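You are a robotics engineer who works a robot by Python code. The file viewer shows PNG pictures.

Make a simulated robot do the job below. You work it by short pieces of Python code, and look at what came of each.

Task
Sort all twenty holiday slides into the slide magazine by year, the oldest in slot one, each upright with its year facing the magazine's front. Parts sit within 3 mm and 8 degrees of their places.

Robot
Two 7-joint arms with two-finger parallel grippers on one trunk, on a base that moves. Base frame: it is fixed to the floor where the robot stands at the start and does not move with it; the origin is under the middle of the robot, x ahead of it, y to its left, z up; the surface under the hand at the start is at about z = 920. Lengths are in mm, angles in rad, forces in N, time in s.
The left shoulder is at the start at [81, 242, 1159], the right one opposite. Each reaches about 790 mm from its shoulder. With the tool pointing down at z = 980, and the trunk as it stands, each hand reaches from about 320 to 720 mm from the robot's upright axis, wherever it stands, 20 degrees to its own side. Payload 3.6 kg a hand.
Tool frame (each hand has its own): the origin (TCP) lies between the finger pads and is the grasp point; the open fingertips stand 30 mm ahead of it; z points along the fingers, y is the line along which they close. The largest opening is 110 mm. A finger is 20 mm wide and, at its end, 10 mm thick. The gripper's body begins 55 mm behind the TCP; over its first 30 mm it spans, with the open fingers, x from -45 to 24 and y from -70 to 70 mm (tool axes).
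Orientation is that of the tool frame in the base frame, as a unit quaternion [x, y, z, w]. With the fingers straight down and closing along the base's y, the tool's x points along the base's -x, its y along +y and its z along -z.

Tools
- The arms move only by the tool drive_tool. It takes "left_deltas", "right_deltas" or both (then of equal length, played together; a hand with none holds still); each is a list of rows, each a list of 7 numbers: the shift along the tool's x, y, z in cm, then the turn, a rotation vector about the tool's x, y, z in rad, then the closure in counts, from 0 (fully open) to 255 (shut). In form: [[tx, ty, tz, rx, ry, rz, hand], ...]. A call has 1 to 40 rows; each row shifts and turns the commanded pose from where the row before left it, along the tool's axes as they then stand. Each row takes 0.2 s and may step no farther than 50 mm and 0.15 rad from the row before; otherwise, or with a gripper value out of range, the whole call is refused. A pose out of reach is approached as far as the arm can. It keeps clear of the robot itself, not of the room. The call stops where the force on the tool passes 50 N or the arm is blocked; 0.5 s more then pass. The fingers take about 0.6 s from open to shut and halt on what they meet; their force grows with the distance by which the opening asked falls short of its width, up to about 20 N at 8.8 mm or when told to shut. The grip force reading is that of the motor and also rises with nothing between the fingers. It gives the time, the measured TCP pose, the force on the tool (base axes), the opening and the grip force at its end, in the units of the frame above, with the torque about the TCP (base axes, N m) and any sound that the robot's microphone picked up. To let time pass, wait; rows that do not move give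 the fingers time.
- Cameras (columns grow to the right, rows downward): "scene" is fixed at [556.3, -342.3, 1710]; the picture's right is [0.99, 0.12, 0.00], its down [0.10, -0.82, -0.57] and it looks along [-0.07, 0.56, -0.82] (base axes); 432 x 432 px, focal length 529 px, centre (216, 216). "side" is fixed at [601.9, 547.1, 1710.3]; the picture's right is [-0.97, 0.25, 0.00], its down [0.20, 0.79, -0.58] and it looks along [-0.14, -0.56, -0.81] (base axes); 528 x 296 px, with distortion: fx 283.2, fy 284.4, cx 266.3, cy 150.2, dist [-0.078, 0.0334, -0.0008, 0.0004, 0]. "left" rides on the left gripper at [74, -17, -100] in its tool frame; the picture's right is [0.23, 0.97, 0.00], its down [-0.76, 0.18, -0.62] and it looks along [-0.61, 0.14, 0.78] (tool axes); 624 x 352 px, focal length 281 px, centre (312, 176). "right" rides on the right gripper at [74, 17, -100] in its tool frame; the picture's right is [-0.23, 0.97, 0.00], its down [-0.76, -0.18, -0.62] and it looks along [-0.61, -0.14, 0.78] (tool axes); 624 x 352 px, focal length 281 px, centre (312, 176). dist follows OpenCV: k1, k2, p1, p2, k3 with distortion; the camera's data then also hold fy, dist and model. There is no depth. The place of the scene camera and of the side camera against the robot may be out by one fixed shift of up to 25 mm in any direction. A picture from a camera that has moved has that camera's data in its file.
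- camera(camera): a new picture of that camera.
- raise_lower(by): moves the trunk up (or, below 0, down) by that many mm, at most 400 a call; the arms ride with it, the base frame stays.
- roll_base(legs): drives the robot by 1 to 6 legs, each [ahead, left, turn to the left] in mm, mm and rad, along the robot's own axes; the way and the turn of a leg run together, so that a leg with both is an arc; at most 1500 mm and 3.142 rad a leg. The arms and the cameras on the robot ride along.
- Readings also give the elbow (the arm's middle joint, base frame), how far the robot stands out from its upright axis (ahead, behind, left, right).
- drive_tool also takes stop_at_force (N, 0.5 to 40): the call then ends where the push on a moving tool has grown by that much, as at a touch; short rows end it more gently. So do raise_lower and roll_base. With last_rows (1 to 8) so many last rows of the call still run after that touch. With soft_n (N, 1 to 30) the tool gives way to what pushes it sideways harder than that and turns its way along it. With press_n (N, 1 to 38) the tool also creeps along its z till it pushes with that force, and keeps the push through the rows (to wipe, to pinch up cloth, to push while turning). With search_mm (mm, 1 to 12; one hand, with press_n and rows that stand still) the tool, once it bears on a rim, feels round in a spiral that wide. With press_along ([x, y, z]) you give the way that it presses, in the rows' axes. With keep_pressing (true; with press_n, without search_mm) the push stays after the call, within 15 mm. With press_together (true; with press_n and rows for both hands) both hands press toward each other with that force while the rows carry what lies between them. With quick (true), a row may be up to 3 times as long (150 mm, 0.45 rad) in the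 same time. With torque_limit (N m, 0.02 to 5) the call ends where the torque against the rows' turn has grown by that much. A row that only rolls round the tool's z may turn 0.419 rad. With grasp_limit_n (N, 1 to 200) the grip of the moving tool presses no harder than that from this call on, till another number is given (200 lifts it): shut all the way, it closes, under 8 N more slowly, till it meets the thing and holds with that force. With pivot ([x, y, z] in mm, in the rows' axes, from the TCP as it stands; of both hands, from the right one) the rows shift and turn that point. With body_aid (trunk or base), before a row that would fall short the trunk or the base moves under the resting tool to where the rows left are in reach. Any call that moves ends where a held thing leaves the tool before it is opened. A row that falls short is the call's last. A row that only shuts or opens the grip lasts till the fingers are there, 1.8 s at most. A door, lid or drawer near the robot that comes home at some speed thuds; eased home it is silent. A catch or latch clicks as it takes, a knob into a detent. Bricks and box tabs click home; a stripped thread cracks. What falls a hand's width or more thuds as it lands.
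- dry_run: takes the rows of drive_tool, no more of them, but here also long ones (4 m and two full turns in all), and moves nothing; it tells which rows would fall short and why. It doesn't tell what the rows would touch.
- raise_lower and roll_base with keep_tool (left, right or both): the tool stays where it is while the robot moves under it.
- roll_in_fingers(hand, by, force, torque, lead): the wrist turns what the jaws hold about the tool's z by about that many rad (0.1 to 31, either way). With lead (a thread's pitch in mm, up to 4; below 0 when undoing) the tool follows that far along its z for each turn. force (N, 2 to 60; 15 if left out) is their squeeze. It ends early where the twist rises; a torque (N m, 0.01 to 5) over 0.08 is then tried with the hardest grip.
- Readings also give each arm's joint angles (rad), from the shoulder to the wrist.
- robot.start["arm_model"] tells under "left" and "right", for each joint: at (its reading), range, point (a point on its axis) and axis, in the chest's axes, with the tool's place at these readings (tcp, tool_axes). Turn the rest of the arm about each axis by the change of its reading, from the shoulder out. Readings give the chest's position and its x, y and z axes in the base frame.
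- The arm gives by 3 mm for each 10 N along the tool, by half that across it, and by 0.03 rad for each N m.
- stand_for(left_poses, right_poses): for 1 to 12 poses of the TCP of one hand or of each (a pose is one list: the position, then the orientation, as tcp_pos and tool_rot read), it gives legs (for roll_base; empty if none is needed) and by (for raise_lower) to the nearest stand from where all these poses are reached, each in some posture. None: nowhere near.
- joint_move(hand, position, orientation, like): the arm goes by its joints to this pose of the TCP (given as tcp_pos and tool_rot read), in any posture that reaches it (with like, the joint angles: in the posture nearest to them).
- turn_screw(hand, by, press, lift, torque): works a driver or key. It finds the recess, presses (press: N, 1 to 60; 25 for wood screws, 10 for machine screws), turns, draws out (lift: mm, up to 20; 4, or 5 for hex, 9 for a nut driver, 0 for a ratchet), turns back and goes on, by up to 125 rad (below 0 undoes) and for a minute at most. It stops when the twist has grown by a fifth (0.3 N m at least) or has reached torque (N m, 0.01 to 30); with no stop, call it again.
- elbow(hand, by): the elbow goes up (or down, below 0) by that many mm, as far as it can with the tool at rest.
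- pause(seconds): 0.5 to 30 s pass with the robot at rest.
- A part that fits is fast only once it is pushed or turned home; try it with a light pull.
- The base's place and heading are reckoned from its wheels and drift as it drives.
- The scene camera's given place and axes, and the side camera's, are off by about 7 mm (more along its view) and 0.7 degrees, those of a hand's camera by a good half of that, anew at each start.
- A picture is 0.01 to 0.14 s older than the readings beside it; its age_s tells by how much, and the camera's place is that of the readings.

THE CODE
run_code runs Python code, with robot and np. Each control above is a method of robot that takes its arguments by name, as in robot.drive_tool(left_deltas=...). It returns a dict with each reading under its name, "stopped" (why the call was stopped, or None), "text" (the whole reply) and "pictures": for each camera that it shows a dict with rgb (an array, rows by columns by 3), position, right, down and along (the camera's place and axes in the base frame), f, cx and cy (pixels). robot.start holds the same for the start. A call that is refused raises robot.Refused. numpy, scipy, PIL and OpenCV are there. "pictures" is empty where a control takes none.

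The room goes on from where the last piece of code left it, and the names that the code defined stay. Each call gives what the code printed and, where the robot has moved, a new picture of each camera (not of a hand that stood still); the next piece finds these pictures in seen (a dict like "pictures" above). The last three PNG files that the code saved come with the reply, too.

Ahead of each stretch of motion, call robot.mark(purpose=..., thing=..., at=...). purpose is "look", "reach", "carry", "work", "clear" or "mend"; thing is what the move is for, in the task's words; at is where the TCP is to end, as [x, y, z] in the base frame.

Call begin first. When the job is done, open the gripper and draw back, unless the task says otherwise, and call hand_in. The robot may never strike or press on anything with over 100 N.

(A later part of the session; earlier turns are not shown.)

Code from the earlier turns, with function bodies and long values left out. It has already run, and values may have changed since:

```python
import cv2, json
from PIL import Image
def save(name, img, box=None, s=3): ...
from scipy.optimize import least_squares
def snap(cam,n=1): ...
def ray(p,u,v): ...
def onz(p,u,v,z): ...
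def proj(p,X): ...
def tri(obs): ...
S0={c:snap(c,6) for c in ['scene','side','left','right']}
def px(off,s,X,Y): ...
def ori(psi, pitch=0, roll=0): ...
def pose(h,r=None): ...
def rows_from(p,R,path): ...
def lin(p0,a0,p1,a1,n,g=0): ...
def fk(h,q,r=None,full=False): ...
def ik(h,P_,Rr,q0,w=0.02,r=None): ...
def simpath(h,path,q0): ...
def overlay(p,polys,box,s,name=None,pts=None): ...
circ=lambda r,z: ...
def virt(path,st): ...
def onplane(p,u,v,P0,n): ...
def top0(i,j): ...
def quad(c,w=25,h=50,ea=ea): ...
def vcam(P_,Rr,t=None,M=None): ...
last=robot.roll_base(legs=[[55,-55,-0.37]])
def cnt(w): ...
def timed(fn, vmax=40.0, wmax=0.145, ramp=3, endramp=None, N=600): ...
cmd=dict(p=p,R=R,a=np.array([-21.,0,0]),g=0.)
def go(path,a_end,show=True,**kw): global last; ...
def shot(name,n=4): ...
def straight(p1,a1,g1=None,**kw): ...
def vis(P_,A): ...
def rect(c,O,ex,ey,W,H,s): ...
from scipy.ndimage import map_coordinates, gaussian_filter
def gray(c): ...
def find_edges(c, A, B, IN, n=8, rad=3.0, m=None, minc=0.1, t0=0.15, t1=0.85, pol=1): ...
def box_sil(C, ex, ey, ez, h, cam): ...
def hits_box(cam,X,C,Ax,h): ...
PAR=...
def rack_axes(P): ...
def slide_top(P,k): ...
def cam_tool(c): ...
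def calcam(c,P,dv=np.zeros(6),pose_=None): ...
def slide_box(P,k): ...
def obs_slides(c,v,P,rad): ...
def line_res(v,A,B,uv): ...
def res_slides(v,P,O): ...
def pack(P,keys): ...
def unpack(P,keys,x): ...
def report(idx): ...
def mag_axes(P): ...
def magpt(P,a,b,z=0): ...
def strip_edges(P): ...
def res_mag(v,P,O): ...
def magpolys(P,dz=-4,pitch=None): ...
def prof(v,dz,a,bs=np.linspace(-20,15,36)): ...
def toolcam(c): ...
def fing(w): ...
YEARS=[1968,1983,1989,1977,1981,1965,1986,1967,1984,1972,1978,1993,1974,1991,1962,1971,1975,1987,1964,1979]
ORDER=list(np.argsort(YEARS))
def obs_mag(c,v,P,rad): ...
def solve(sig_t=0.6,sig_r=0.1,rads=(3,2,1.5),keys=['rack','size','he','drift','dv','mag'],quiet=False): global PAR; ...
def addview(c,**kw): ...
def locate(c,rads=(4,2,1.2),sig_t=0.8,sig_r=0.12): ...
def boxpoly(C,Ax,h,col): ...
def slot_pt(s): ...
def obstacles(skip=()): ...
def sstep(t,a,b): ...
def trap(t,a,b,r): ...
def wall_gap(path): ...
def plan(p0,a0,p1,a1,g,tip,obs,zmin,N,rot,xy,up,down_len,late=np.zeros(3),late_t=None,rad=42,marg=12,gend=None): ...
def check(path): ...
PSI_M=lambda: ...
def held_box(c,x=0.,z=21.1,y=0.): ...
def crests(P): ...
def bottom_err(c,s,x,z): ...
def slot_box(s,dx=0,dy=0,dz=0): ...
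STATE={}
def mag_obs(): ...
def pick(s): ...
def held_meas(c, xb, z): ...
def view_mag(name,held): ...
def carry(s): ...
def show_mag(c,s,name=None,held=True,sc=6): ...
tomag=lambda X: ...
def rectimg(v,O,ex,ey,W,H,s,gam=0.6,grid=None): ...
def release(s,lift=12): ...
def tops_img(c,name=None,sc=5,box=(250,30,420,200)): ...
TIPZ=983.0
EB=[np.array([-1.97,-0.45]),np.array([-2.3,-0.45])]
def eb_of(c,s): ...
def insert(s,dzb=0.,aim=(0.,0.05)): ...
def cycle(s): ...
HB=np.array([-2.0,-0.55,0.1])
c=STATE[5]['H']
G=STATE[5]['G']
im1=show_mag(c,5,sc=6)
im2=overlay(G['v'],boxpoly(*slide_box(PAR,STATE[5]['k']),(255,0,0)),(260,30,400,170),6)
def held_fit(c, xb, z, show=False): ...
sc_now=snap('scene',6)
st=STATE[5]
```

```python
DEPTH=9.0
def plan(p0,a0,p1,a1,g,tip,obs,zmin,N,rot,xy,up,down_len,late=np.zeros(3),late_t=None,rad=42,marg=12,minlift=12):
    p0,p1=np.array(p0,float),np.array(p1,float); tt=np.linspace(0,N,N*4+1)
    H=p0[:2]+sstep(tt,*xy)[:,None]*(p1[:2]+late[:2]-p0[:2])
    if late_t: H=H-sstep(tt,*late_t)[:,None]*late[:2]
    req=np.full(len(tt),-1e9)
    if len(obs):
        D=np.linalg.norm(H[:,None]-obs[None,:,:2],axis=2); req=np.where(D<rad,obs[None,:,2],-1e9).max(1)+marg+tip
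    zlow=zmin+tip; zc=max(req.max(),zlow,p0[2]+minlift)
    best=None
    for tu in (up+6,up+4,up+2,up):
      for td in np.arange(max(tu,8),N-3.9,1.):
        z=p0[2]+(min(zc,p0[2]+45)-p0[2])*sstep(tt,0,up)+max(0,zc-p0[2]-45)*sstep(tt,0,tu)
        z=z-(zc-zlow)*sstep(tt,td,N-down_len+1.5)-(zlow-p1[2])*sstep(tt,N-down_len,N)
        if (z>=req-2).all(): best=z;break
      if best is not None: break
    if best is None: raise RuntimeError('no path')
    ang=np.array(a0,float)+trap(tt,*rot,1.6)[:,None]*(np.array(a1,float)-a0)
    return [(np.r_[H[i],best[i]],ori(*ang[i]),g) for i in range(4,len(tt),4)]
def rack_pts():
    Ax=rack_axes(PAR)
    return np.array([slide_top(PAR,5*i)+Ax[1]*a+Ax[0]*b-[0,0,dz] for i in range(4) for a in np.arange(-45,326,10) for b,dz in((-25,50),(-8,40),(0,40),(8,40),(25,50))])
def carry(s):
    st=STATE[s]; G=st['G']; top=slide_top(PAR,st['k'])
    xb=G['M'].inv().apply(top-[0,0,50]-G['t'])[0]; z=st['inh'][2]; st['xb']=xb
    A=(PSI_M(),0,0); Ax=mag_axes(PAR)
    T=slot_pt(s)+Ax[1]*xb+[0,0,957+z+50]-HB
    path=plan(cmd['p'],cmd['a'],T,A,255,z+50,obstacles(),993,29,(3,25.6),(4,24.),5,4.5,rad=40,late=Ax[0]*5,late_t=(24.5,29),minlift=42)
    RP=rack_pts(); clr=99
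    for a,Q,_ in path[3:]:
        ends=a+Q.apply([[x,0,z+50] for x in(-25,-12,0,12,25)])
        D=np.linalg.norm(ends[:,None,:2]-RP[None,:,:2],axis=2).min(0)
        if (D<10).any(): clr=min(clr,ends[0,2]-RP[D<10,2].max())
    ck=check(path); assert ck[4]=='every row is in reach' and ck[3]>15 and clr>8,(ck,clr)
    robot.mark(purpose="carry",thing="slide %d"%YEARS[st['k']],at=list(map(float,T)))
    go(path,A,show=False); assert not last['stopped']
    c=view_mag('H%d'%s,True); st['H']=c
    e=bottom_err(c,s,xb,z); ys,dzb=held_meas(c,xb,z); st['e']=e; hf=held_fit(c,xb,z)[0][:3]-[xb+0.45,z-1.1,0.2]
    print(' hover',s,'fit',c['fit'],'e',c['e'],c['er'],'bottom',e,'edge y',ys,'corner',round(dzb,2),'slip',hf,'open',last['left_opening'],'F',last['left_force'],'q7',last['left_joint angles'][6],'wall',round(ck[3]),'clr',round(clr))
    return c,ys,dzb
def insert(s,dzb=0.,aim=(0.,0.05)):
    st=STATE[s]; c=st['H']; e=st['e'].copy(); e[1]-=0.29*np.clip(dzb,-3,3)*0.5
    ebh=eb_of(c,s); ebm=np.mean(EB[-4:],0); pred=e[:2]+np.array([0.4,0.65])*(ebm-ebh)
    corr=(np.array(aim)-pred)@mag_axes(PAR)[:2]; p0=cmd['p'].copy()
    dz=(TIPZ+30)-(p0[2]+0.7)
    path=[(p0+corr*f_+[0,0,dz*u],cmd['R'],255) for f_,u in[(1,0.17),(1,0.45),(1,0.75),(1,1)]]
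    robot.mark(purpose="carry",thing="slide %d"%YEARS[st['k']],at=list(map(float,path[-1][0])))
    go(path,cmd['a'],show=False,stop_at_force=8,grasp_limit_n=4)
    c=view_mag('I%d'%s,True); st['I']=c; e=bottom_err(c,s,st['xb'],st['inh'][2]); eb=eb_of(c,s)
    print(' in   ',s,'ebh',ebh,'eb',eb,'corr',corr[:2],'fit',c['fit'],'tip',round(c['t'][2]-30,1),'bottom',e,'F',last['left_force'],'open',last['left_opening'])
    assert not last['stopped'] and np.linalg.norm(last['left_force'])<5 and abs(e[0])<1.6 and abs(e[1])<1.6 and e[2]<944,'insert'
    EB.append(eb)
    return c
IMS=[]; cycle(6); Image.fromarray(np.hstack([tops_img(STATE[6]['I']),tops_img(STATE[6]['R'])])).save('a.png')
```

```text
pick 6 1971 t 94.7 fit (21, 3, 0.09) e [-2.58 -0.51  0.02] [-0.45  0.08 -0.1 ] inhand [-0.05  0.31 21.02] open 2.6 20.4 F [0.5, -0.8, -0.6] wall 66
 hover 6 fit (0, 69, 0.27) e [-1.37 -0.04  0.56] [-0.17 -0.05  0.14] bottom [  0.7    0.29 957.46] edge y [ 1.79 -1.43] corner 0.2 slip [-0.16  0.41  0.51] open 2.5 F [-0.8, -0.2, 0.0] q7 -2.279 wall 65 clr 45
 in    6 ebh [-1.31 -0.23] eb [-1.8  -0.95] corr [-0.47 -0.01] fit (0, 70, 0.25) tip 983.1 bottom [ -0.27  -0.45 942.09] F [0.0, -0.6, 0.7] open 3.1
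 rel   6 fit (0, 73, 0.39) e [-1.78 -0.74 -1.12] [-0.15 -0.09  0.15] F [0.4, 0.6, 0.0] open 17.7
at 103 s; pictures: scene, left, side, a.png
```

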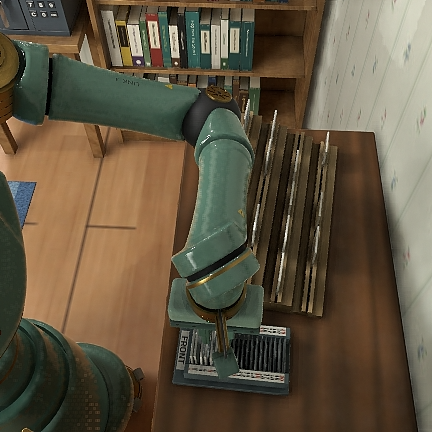

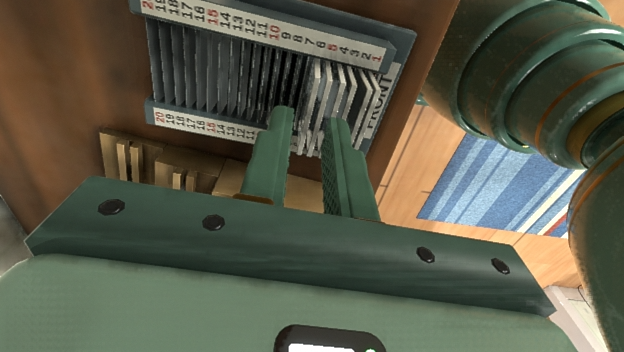

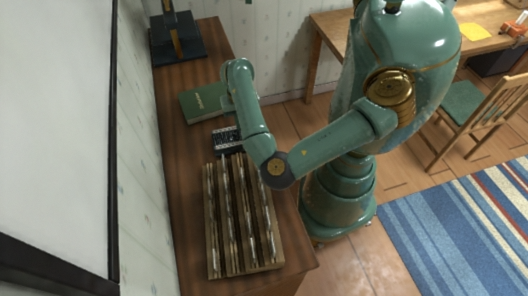

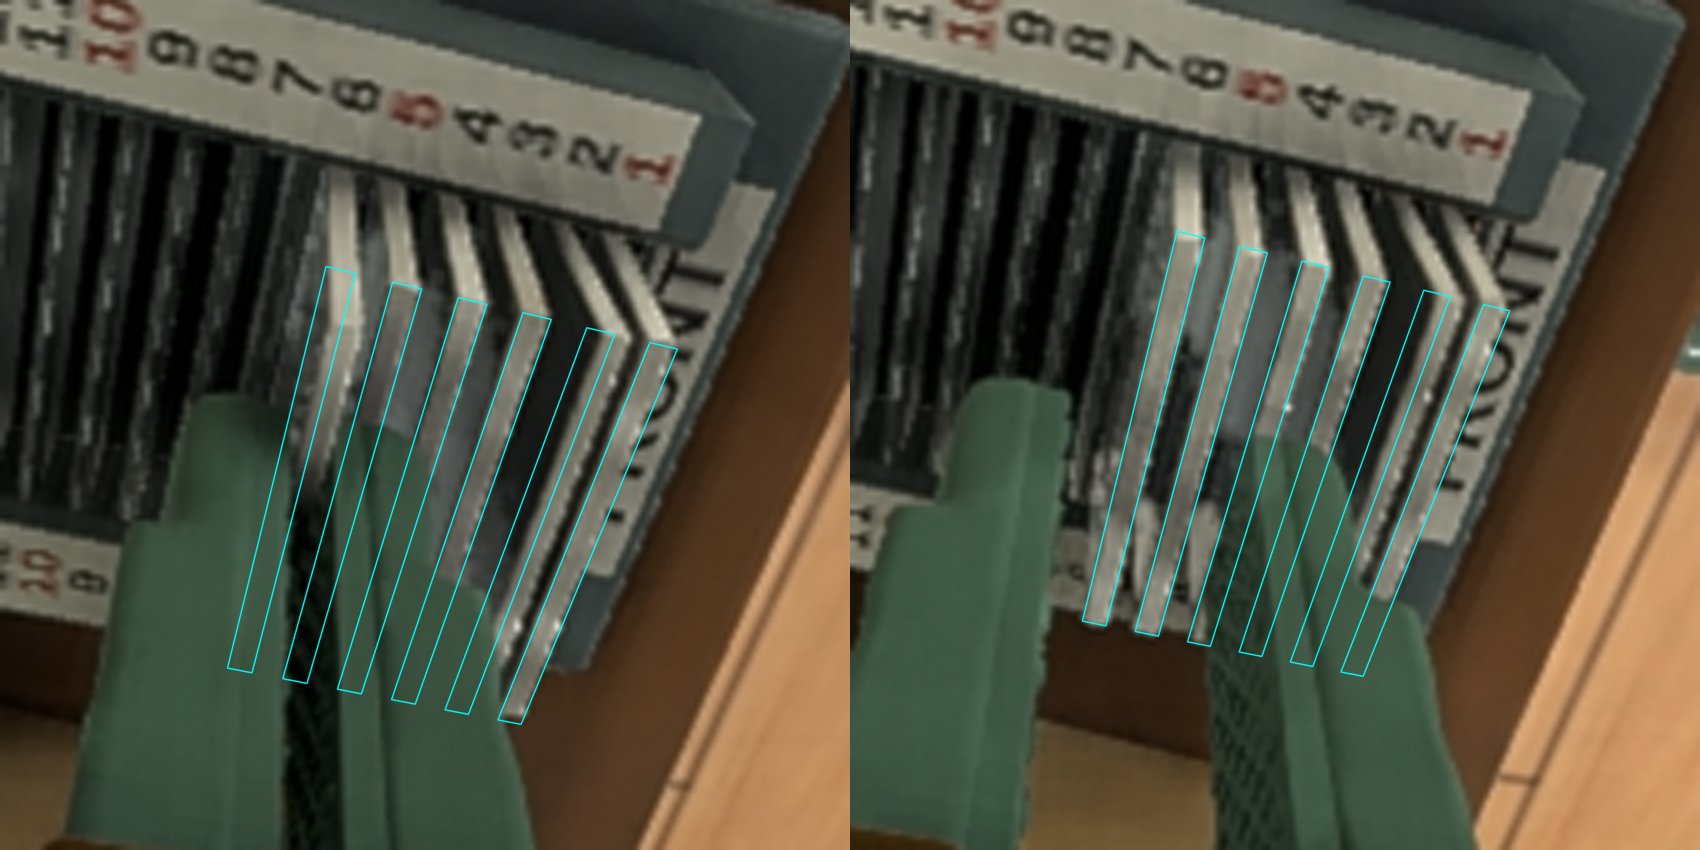

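```python
BIAS=np.array([-2.4,-0.55,0.]); HB=np.array([-1.8,-0.65,0.3])
IMS=[]
for s in (7,8,9): cycle(s)
Image.fromarray(np.hstack(IMS)).save('a.png')
```

```text
pick 7 1972 t 109.5 fit (27, 0, 0.08) e [-1.64 -0.32 -0.68] [-0.17  0.01 -0.11] inhand [-0.23 -0.74 20.32] open 2.3 20.1 F [-1.5, 0.1, 0.2] wall 106
 hover 7 fit (0, 71, 0.26) e [-2.05 -0.43  0.7 ] [-0.23 -0.03 -0.02] bottom [ -0.21  -0.06 957.4 ] edge y [ 1.7  -1.32] corner 0.4 slip [ 0.02 -0.44  0.14] open 2.2 F [0.3, 0.5, -1.1] q7 -2.297 wall 104 clr 34
 in    7 ebh [-2.03 -0.67] eb [-1.53 -0.11] corr [0.14 0.16] fit (0, 71, 0.29) tip 982.5 bottom [  0.42   0.66 942.14] F [0.9, -1.5, 0.5] open 2.8
 rel   7 fit (0, 72, 0.36) e [-2.    0.74 -0.02] [-0.39 -0.03 -0.09] F [-0.2, 0.3, 0.9] open 17.9
pick 8 1974 t 124.5 fit (34, 0, 0.14) e [-1.92 -0.47 -0.39] [-0.33  0.02 -0.37] inhand [-0.   -0.48 20.61] open 2.5 20.6 F [-0.6, 0.7, -0.3] wall 84
 hover 8 fit (0, 70, 0.24) e [-1.98 -0.39 -0.47] [-0.19 -0.15  0.1 ] bottom [  0.     0.03 956.23] edge y [ 1.8  -1.35] corner 2.9 slip [0.04 2.53 0.32] open 2.4 F [-1.1, 1.1, -0.4] q7 -2.321 wall 83 clr 41
 in    8 ebh [-1.81 -0.58] eb [-1.28 -0.67] corr [-0.07  0.43] fit (0, 71, 0.25) tip 982.6 bottom [  0.47   0.38 941.96] F [-0.2, 0.5, 1.3] open 2.7
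 rel   8 fit (0, 70, 0.36) e [-1.31 -0.54 -1.22] [-0.15 -0.07  0.19] F [-0.7, -1.1, -0.2] open 18.3
pick 9 1975 t 139.3 fit (31, 0, 0.14) e [-1.45 -0.11 -1.53] [-0.23  0.29  0.11] inhand [-0.41 -0.82 19.48] open 2.2 19.8 F [-1.1, -0.3, -0.4] wall 54
 hover 9 fit (0, 66, 0.2) e [-1.4  -0.38 -0.58] [-0.    0.21 -0.07] bottom [  0.14   0.26 956.12] edge y [ 1.86 -1.27] corner -0.2 slip [ 0.33 -0.4   0.31] open 2.1 F [-0.7, 0.8, -1.1] q7 -2.358 wall 53 clr 33
 in    9 ebh [-1.67 -0.35] eb [-1.93 -0.86] corr [-0.21 -0.11] fit (0, 71, 0.19) tip 982.1 bottom [ -0.34  -0.35 942.66] F [0.1, 0.6, 3.7] open 2.9
 rel   9 fit (0, 71, 0.36) e [-2.16  0.11 -2.  ] [-0.14 -0.12 -0.11] F [0.3, -0.5, 0.4] open 17.7
at 148 s; pictures: scene, left, side, a.png
```

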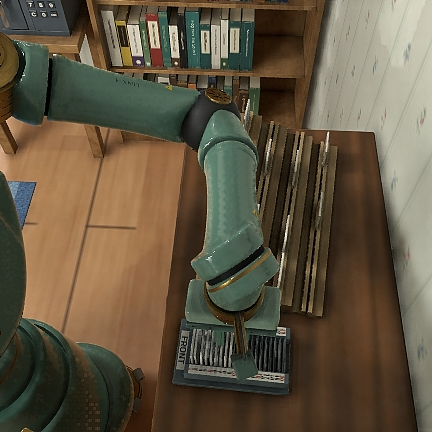

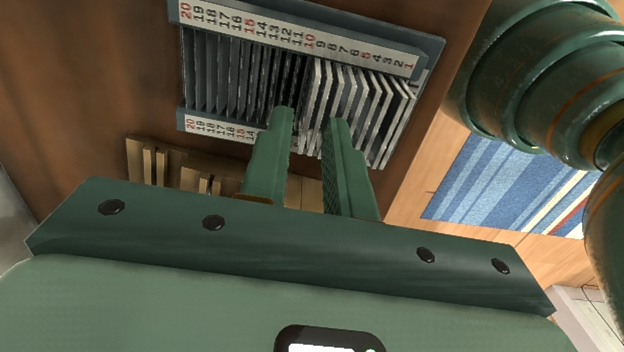

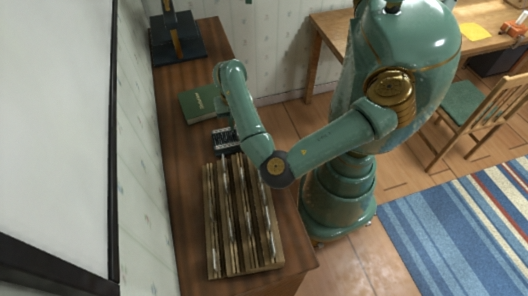

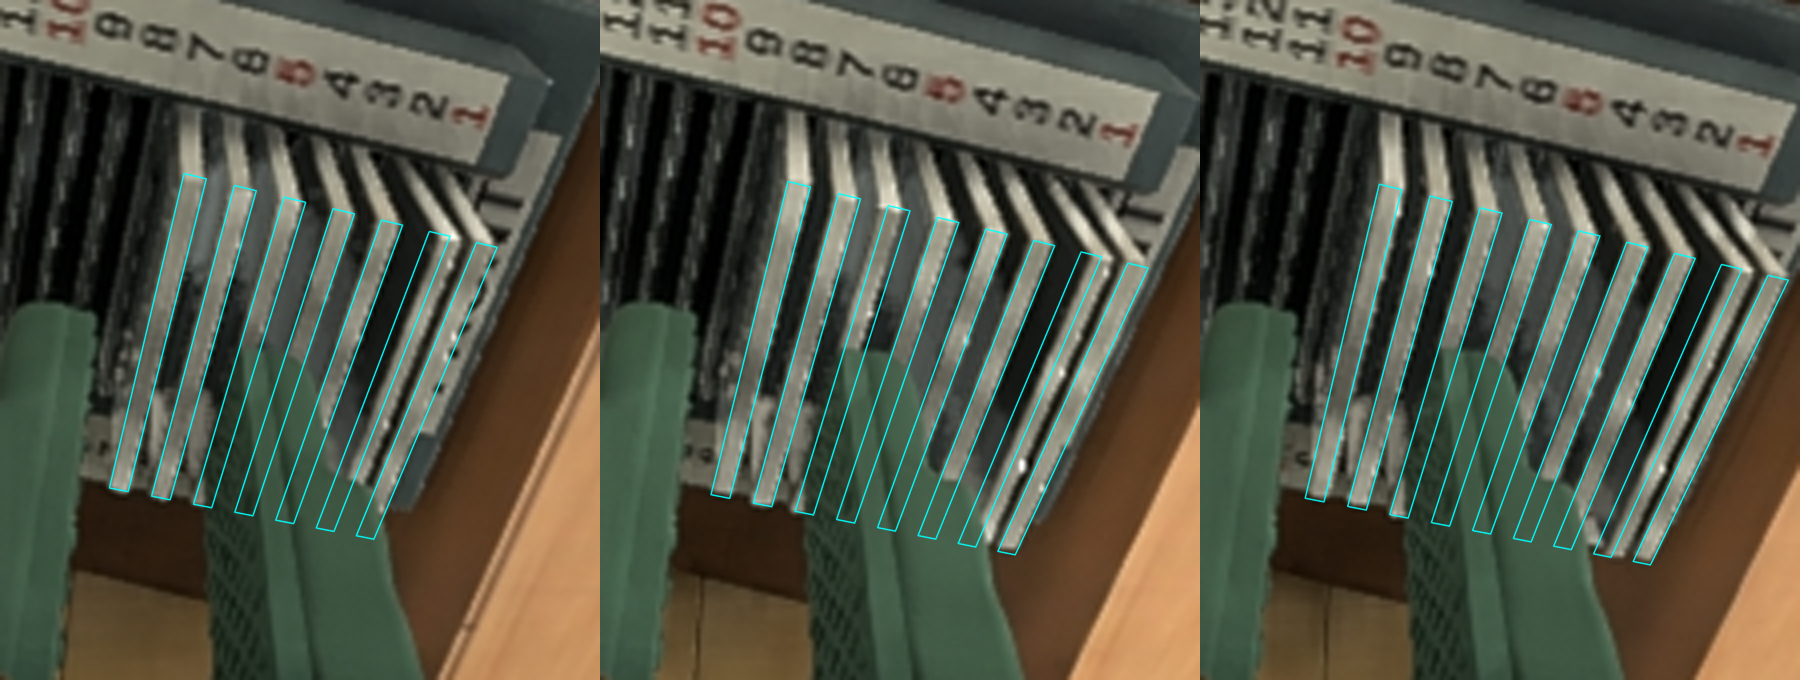

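```python
Image.fromarray(np.vstack([np.hstack([overlay(STATE[q][w]['v'],[],(300,50,335,135),6) for q in (2,3,4,5,6,7,8,9)]) for w in 'GH'])).save('a.png')
for q in range(2,10):
    st=STATE[q]; print(q,'tip',round(st['I']['t'][2]-30,2),'cmd tip',round(st['I']['cp'][2]-30,2),'Fz',st['I']['r']['left_force'][2],'hover ez',round(st['H']['e'][2],2),'tq G',st['G']['r']['left_ft_torque'])
```

```text
2 tip 982.38 cmd tip 981.0 Fz 1.7 hover ez 0.57 tq G [0.0, -0.02, -0.01]
3 tip 982.02 cmd tip 981.13 Fz 1.7 hover ez -0.13 tq G [-0.04, 0.04, 0.0]
4 tip 983.0 cmd tip 982.3 Fz 0.2 hover ez -0.12 tq G [0.02, 0.0, 0.02]
5 tip 983.11 cmd tip 982.3 Fz 0.7 hover ez 0.42 tq G [0.0, -0.03, -0.03]
6 tip 983.11 cmd tip 982.3 Fz 0.7 hover ez 0.56 tq G [0.01, 0.01, -0.01]
7 tip 982.46 cmd tip 982.3 Fz 0.5 hover ez 0.7 tq G [0.03, 0.06, 0.03]
8 tip 982.57 cmd tip 982.3 Fz 1.3 hover ez -0.47 tq G [-0.03, 0.01, 0.03]
9 tip 982.13 cmd tip 982.3 Fz 3.7 hover ez -0.58 tq G [-0.01, 0.07, 0.0]
at 148 s; pictures: a.png
```

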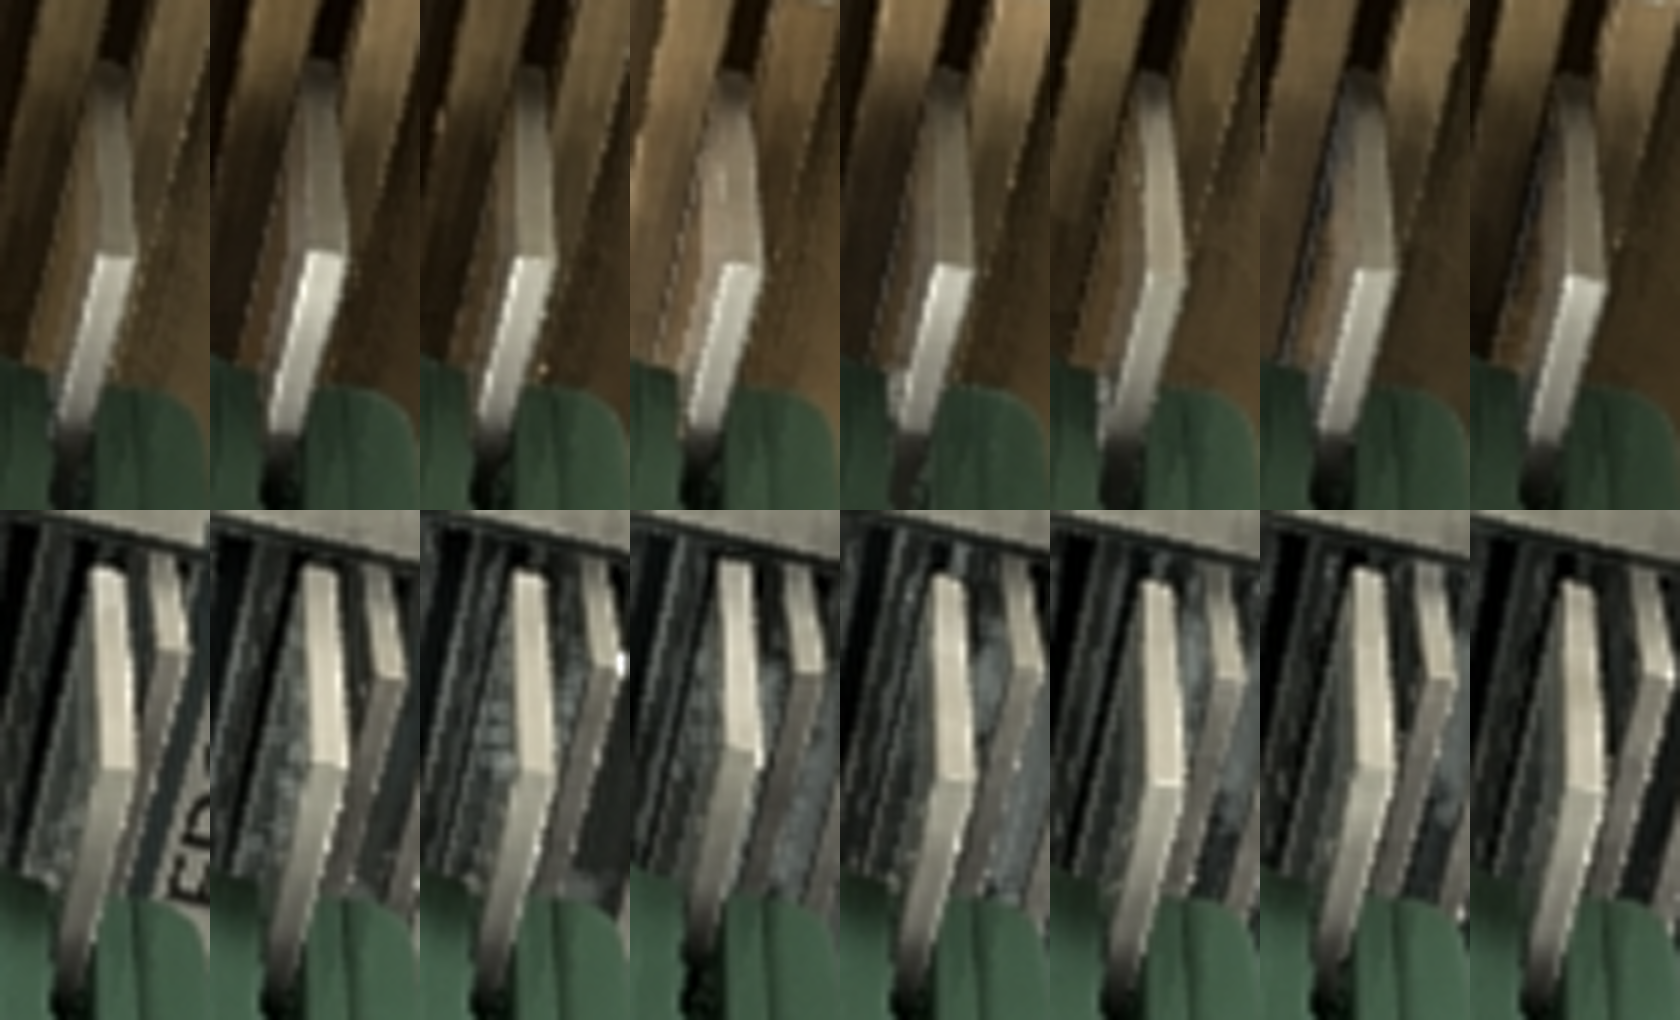

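```python
TIPZ=984.2
def insert(s,dzb=0.,aim=(0.,0.05)):
    st=STATE[s]; c=st['H']; e=st['e'].copy(); e[1]-=0.29*np.clip(dzb,-3,3)*0.5
    ebh=eb_of(c,s); ebm=np.mean(EB[-4:],0); pred=e[:2]+np.array([0.4,0.65])*(ebm-ebh)
    corr=(np.array(aim)-pred)@mag_axes(PAR)[:2]; p0=cmd['p'].copy()
    ez=np.mean([STATE[q]['H']['e'][2] for q in (s,s,s-1)])
    dz=(TIPZ+30)-(p0[2]+ez+0.2)
    path=[(p0+corr*f_+[0,0,dz*u],cmd['R'],255) for f_,u in[(1,0.17),(1,0.45),(1,0.75),(1,1)]]
    robot.mark(purpose="carry",thing="slide %d"%YEARS[st['k']],at=list(map(float,path[-1][0])))
    go(path,cmd['a'],show=False,stop_at_force=8,grasp_limit_n=4)
    c=view_mag('I%d'%s,True); st['I']=c; e=bottom_err(c,s,st['xb'],st['inh'][2]); eb=eb_of(c,s)
    print(' in   ',s,'ebh',ebh,'eb',eb,'corr',corr[:2],'fit',c['fit'],'tip',round(c['t'][2]-30,1),'bottom',e,'F',last['left_force'],'open',last['left_opening'])
    assert not last['stopped'] and np.linalg.norm(last['left_force'])<4 and abs(e[0])<1.6 and abs(e[1])<1.6 and e[2]<945.5,'insert'
    EB.append(eb)
    return c
def cycle(s):
    global BIAS,HB
    BIAS=np.mean([STATE[q]['G']['e'] for q in range(s-4,s)],0); HB=np.mean([STATE[q]['H']['e'] for q in range(s-3,s)],0)+[0,-0.25,0]
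    pick(s); c,ys,dzb=carry(s); st=STATE[s]; e=st['e']
    assert c['fit'][1]>25 and c['fit'][2]<0.45 and abs(e[0])<2 and abs(e[1])<2 and not(abs(np.nanmean(ys))>0.8),'hover'
    if abs(dzb)>1.8:
        hf=held_fit(c,st['xb'],st['inh'][2])[0][:3]-[0.45,-1.1,0.2]
        assert abs(hf[0]-st['xb'])<1.2 and -1.5<hf[1]-st['inh'][2]<7 and abs(hf[2])<1,'slip'
        st['xb']=hf[0]; st['inh']=np.array([hf[0],0,hf[1]]); st['e']=bottom_err(c,s,hf[0],hf[1]); dzb=0.; print('  slip taken into account',hf)
    insert(s,dzb); c=release(s); IMS.append(tops_img(c,sc=4,box=(270,30,420,200)))
DEPTH=8.8
IMS=[]
for s in (10,11): cycle(s)
Image.fromarray(np.hstack(IMS)).save('a.png')
```

```text
pick 10 1977 t 154.1 fit (50, 0, 0.09) e [-1.36 -0.02 -2.02] [-0.21  0.13 -0.04] inhand [-0.29 -0.47 19.83] open 2.1 19.9 F [-0.1, 0.9, 2.1] wall 132
 hover 10 fit (0, 65, 0.16) e [-1.58 -0.52 -0.52] [-0.1  -0.05  0.22] bottom [  0.29  -0.   956.6 ] edge y [ 1.88 -1.31] corner -0.9 slip [ 0.23 -0.67  0.09] open 2.0 F [0.0, 0.0, 0.0] q7 -2.363 wall 125 clr 41
 in    10 ebh [-1.53 -0.62] eb [-1.72 -0.26] corr [-0.25 -0.06] fit (0, 69, 0.2) tip 983.6 bottom [ -0.15   0.29 943.8 ] F [0.9, -0.2, 0.0] open 2.9
 rel   10 fit (0, 71, 0.28) e [-2.42 -0.3  -1.97] [-0.06  0.14 -0.26] F [-0.1, 0.1, -0.7] open 18.0
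pick 11 1978 t 169.0 fit (9, 5, 0.09) e [-1.68 -0.56 -1.55] [-0.19 -0.04 -0.29] inhand [ 0.4   0.05 20.81] open 2.0 19.7 F [0.9, -0.1, -0.7] wall 92
 hover 11 fit (0, 66, 0.22) e [-2.1  -0.06 -1.8 ] [-0.18  0.14  0.03] bottom [ -0.6    0.41 955.73] edge y [ 2.01 -1.52] corner 1.7 slip [ 0.45 -0.06  0.11] open 1.9 F [-0.6, 0.0, -0.2] q7 -2.374 wall 89 clr 30
 in    11 ebh [-2.27 -0.24] eb [-1.74 -0.94] corr [0.34 0.05] fit (0, 69, 0.17) tip 984.0 bottom [  0.27  -0.25 943.16] F [-0.1, 0.3, 0.6] open 2.7
 rel   11 fit (0, 70, 0.26) e [-1.58 -0.69 -2.99] [-0.14  0.12  0.05] F [0.2, 0.0, -0.4] open 17.8
at 178 s; pictures: scene, left, side, a.png
```

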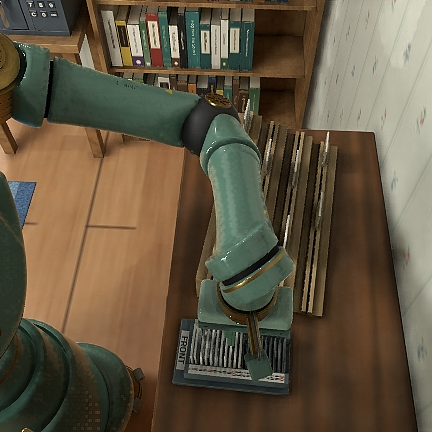

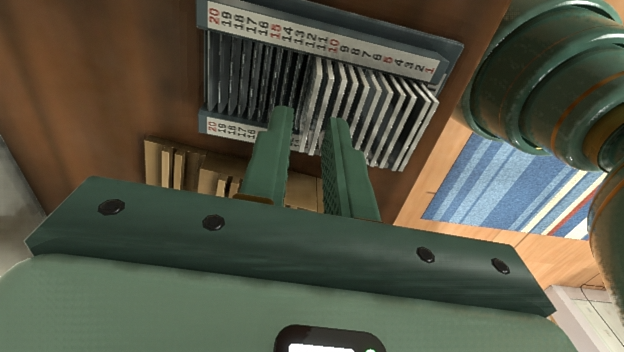

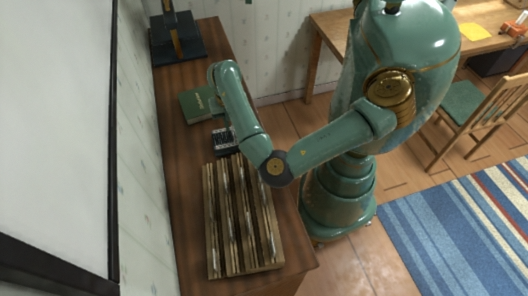

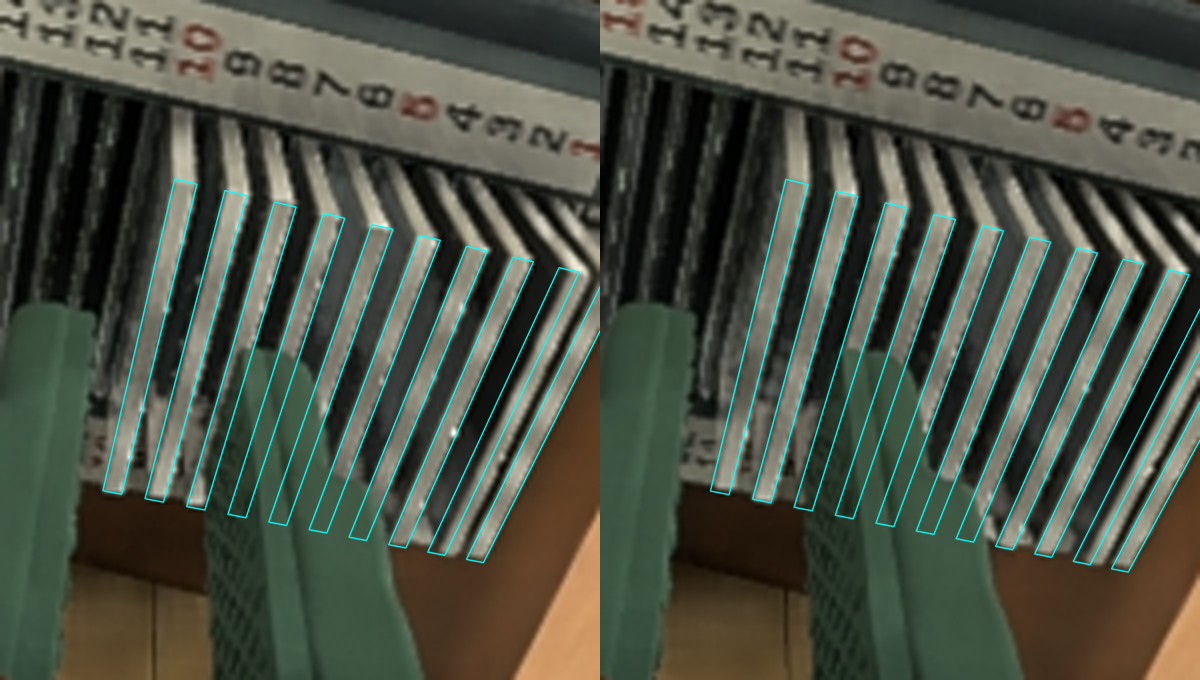

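```python
def cycle(s):
    global BIAS,HB
    BIAS=np.mean([STATE[q]['G']['e'] for q in range(s-4,s)],0); HB=np.mean([STATE[q]['H']['e'] for q in range(s-3,s)],0)+[0,-0.25,0]
    BIAS[2]=np.mean([STATE[q]['G']['e'][2] for q in (s-2,s-1)])-0.35; HB[2]=np.mean([STATE[q]['H']['e'][2] for q in (s-2,s-1)])-0.35
    pick(s); c,ys,dzb=carry(s); st=STATE[s]; e=st['e']
    assert c['fit'][1]>25 and c['fit'][2]<0.45 and abs(e[0])<2 and abs(e[1])<2 and not(abs(np.nanmean(ys))>0.8),'hover'
    if abs(dzb)>1.8:
        hf=held_fit(c,st['xb'],st['inh'][2])[0][:3]-[0.45,-1.1,0.2]
        assert abs(hf[0]-st['xb'])<1.6 and -2<hf[1]-st['inh'][2]<7 and abs(hf[2])<1,'slip'
        st['xb']=hf[0]; st['inh']=np.array([hf[0],0,hf[1]]); st['e']=bottom_err(c,s,hf[0],hf[1]); dzb=0.; print('  seen place in hand taken',hf)
    insert(s,dzb); c=release(s); IMS.append(tops_img(c,sc=4,box=(270,30,420,200)))
TIPZ=984.3
IMS=[]
for s in (12,13,14): cycle(s)
Image.fromarray(np.hstack(IMS)).save('a.png')
```

```text
pick 12 1979 t 183.9 fit (2, 0, 0.02) e [-1.69 -1.48 -3.31] [-0.19 -0.26 -0.17] inhand [ 1.25 -0.09 20.02] open 2.2 20.4 F [0.4, 0.0, 0.0] wall 25
 hover 12 fit (0, 67, 0.22) e [-2.14 -0.57 -2.27] [-0.21  0.01 -0.08] bottom [ -0.47  -0.24 956.25] edge y [ 1.71 -1.76] corner -0.6 slip [-0.43 -0.35  0.02] open 2.1 F [-1.1, 0.7, -0.3] q7 -2.384 wall 25 clr 29
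 in    12 ebh [-2.17 -0.78] eb [-1.63 -1.01] corr [0.26 0.15] fit (0, 65, 0.16) tip 984.7 bottom [  0.34  -0.33 944.71] F [0.1, 0.0, 0.3] open 2.8
 rel   12 fit (0, 65, 0.31) e [-1.79 -0.3  -3.09] [-0.27  0.1  -0.1 ] F [0.0, 0.2, -0.3] open 17.8
pick 13 1981 t 198.8 fit (10, 0, 0.04) e [-0.9  -0.34 -3.91] [-0.24 -0.16 -0.09] inhand [-0.17 -0.7  20.07] open 2.1 20.0 F [0.1, 0.6, 0.0] wall 116
 hover 13 fit (0, 64, 0.22) e [-1.9  -0.7  -0.86] [-0.22 -0.09 -0.08] bottom [  0.14  -0.34 958.52] edge y [ 1.68 -1.5 ] corner -1.7 slip [-0.24 -0.35  0.01] open 2.0 F [-0.1, 0.4, 0.0] q7 -2.438 wall 109 clr 38
 in    13 ebh [-1.81 -0.93] eb [-2.1  -1.19] corr [-0.16  0.03] fit (0, 62, 0.18) tip 983.8 bottom [ -0.31  -0.57 943.7 ] F [0.3, -0.5, 0.4] open 2.8
 rel   13 fit (0, 65, 0.24) e [-1.93 -0.59 -3.16] [-0.25 -0.05 -0.  ] F [0.4, -0.1, -0.8] open 17.8
pick 14 1983 t 213.7 fit (37, 0, 0.1) e [-2.06 -1.22 -1.68] [-0.22 -0.07 -0.28] inhand [ 0.76  0.56 23.48] open 1.8 20.0 F [-0.6, -0.1, -0.7] wall 125
 hover 14 fit (0, 62, 0.24) e [-2.52 -1.39 -1.89] [-0.21 -0.06 -0.3 ] bottom [ -0.42  -0.95 957.03] edge y [ 1.79 -1.68] corner -0.4 slip [-0.1  -0.69 -0.12] open 1.8 F [-0.8, -0.4, -0.1] q7 -2.447 wall 114 clr 30
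 in    14 ebh [-2.48 -1.6 ] eb [-2.46 -1.51] corr [0.14 0.46] fit (0, 61, 0.22) tip 984.6 bottom [ -0.25  -0.4  941.11] F [0.6, 0.2, 0.1] open 2.8
 rel   14 fit (0, 63, 0.25) e [-2.53 -0.55 -2.85] [-0.21 -0.14 -0.33] F [0.1, 1.0, 0.3] open 18.0
at 222 s; pictures: scene, left, side, a.png
```

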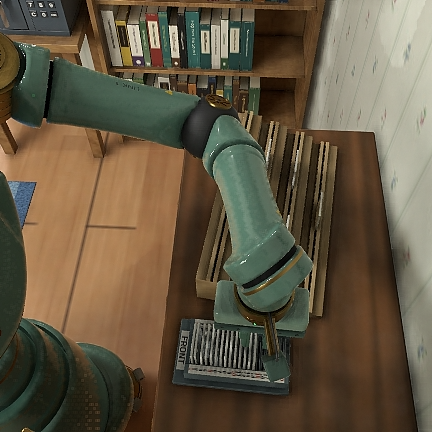

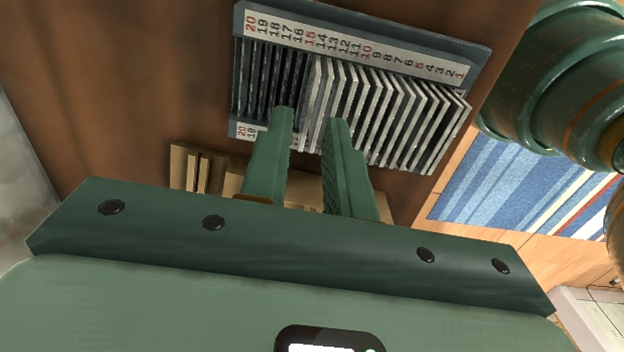

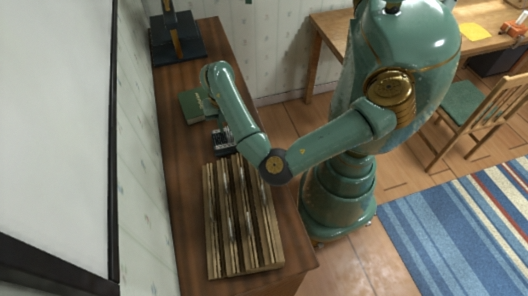

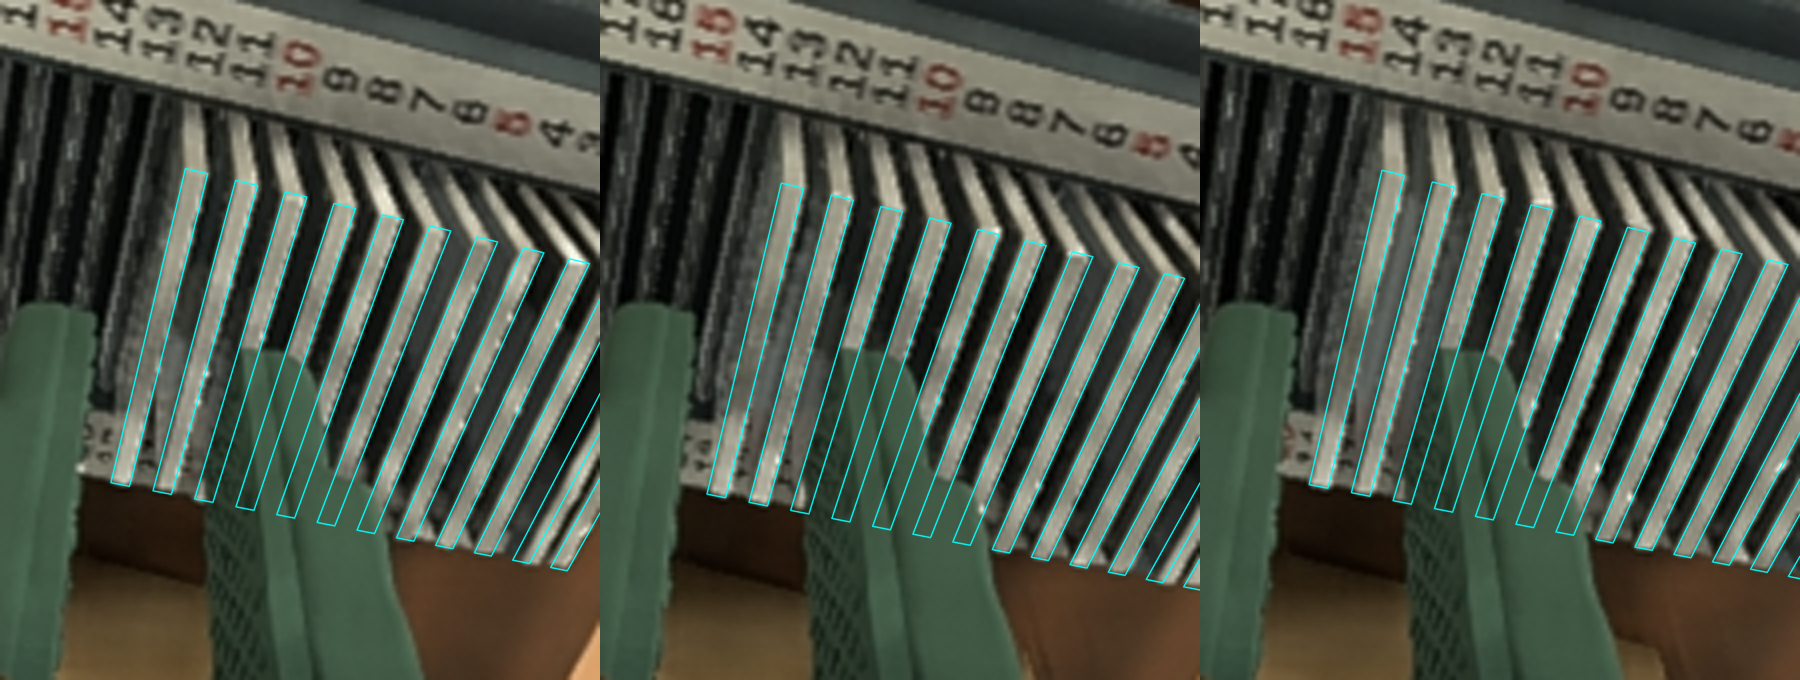

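```python
def bias_at(P_,s,w):
    qs=[q for q in range(2,s)]; X=[];Y=[];Wt=[]
    for q in qs:
        for ww in 'GH':
            c=STATE[q][ww]; X.append([1,(q-s)/10,(c['cp'][0]-560)/100,(c['cp'][1]-100)/200,1.*(ww=='H')]); Y.append(c['e']); Wt.append(0.88**(s-q))
    X,Y,Wt=np.array(X),np.array(Y),np.array(Wt)
    B=np.linalg.solve(X.T@(X*Wt[:,None])+np.diag([0,.15,.15,.15,.15]),X.T@(Y*Wt[:,None]))
    return np.array([1,0,(P_[0]-560)/100,(P_[1]-100)/200,1.*(w=='H')])@B
def cycle(s):
    global BIAS,HB
    BIAS=bias_at(slide_top(PAR,int(ORDER[s-1])),s,'G'); HB=bias_at(slot_pt(s),s,'H')+[0,-0.25,0]
    pick(s); c,ys,dzb=carry(s); st=STATE[s]; e=st['e']
    assert c['fit'][1]>25 and c['fit'][2]<0.45 and abs(e[0])<2 and abs(e[1])<2 and not(abs(np.nanmean(ys))>0.8),'hover'
    if abs(dzb)>1.8 or sum(st['G']['fit'][:2])<12:
        hf=held_fit(c,st['xb'],st['inh'][2])[0][:3]-[0.45,-1.1,0.2]
        assert abs(hf[0]-st['xb'])<1.8 and -2.5<hf[1]-st['inh'][2]<7 and abs(hf[2])<1,'slip'
        st['xb']=hf[0]; st['inh']=np.array([hf[0],0,hf[1]]); st['e']=bottom_err(c,s,hf[0],hf[1]); dzb=0.; print('  seen place in hand taken',hf)
    insert(s,dzb,aim=(0,0.2)); c=release(s); IMS.append(tops_img(c,sc=4,box=(270,30,420,200)))
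print([bias_at(slide_top(PAR,int(ORDER[q-1])),15,'G') for q in range(15,21)],bias_at(slot_pt(15),15,'H'))
IMS=[]
for s in (15,16,17): cycle(s)
Image.fromarray(np.hstack(IMS)).save('a.png')
```

```text
[array([-1.54, -0.9 , -3.15]), array([-1.87, -0.9 , -2.46]), array([-1.84, -1.14, -2.83]), array([-1.64, -0.78, -2.79]), array([-1.61, -1.02, -3.16]), array([-1.94, -1.02, -2.47])] [-1.99 -0.93 -2.  ]
pick 15 1984 t 228.5 fit (21, 0, 0.09) e [-1.78 -0.29 -3.32] [-0.28  0.2  -0.3 ] inhand [-0.48  0.35 21.03] open 2.3 20.1 F [0.3, 0.3, 0.4] wall 90
 hover 15 fit (0, 59, 0.2) e [-1.86 -1.19 -2.2 ] [-0.13 -0.03 -0.06] bottom [  0.16  -0.17 956.79] edge y [ 1.85 -1.28] corner 6.4 slip [0.4  4.78 0.57] open 2.2 F [0.0, 0.7, -0.3] q7 -2.482 wall 85 clr 38
  seen place in hand taken [ 0.17 25.81  0.57]
 in    15 ebh [-1.85 -1.32] eb [-2.69 -1.08] corr [-0.12  0.68] fit (0, 60, 0.21) tip 984.2 bottom [ -0.78   0.34 938.38] F [0.3, -0.8, 0.1] open 2.6
 rel   15 fit (0, 61, 0.3) e [-2.71 -1.24 -2.36] [-0.06 -0.06 -0.07] F [0.4, -0.8, 0.4] open 17.8
pick 16 1986 t 243.4 fit (22, 0, 0.1) e [-1.81 -1.39 -3.14] [-0.34 -0.02 -0.32] inhand [ 0.65 -0.14 20.79] open 2.4 20.1 F [-0.6, 0.0, 0.2] wall 97
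 hover 16 fit (0, 57, 0.18) e [-3.04 -1.85 -1.22] [ 0.05 -0.11 -0.15] bottom [ -0.94  -0.51 958.06] edge y [ 1.76 -1.7 ] corner 0.3 slip [-0.35  0.03  0.14] open 2.3 F [-0.4, 0.2, -0.3] q7 -2.487 wall 89 clr 31
 in    16 ebh [-2.94 -1.73] eb [-2.71 -1.36] corr [0.64 0.41] fit (0, 56, 0.17) tip 983.8 bottom [ -0.05   0.27 943.03] F [-0.4, 0.1, -0.1] open 3.0
 rel   16 fit (0, 55, 0.26) e [-2.91 -1.62 -2.48] [-0.   -0.04 -0.16] F [-0.9, 1.0, -0.7] open 17.7
pick 17 1987 t 258.3 fit (5, 0, 0.07) e [-1.28 -1.29 -2.26] [-0.39  0.01 -0.16] inhand [-0.05 -0.76 22.14] open 2.3 20.5 F [0.6, 1.1, 0.4] wall 31
 hover 17 fit (0, 52, 0.22) e [-2.46 -1.1  -1.41] [-0.07  0.06 -0.21] bottom [ -0.26   0.44 957.83] edge y [ 1.79 -1.38] corner -0.7 slip [ 0.04 -0.2   0.24] open 2.2 F [-0.9, -0.8, -0.7] q7 -2.512 wall 30 clr 42
  seen place in hand taken [ 0.33 21.94  0.24]
 in    17 ebh [-2.57 -1.14] eb [-2.28 -1.83] corr [ 0.23 -0.1 ] fit (0, 45, 0.12) tip 984.1 bottom [  0.26  -0.4  942.12] F [0.0, 0.5, 0.1] open 2.9
 rel   17 fit (0, 56, 0.31) e [-1.78 -1.62 -2.48] [-0.12  0.14 -0.24] F [-1.5, 0.0, 0.3] open 17.8
at 267 s; pictures: scene, left, side, a.png
```

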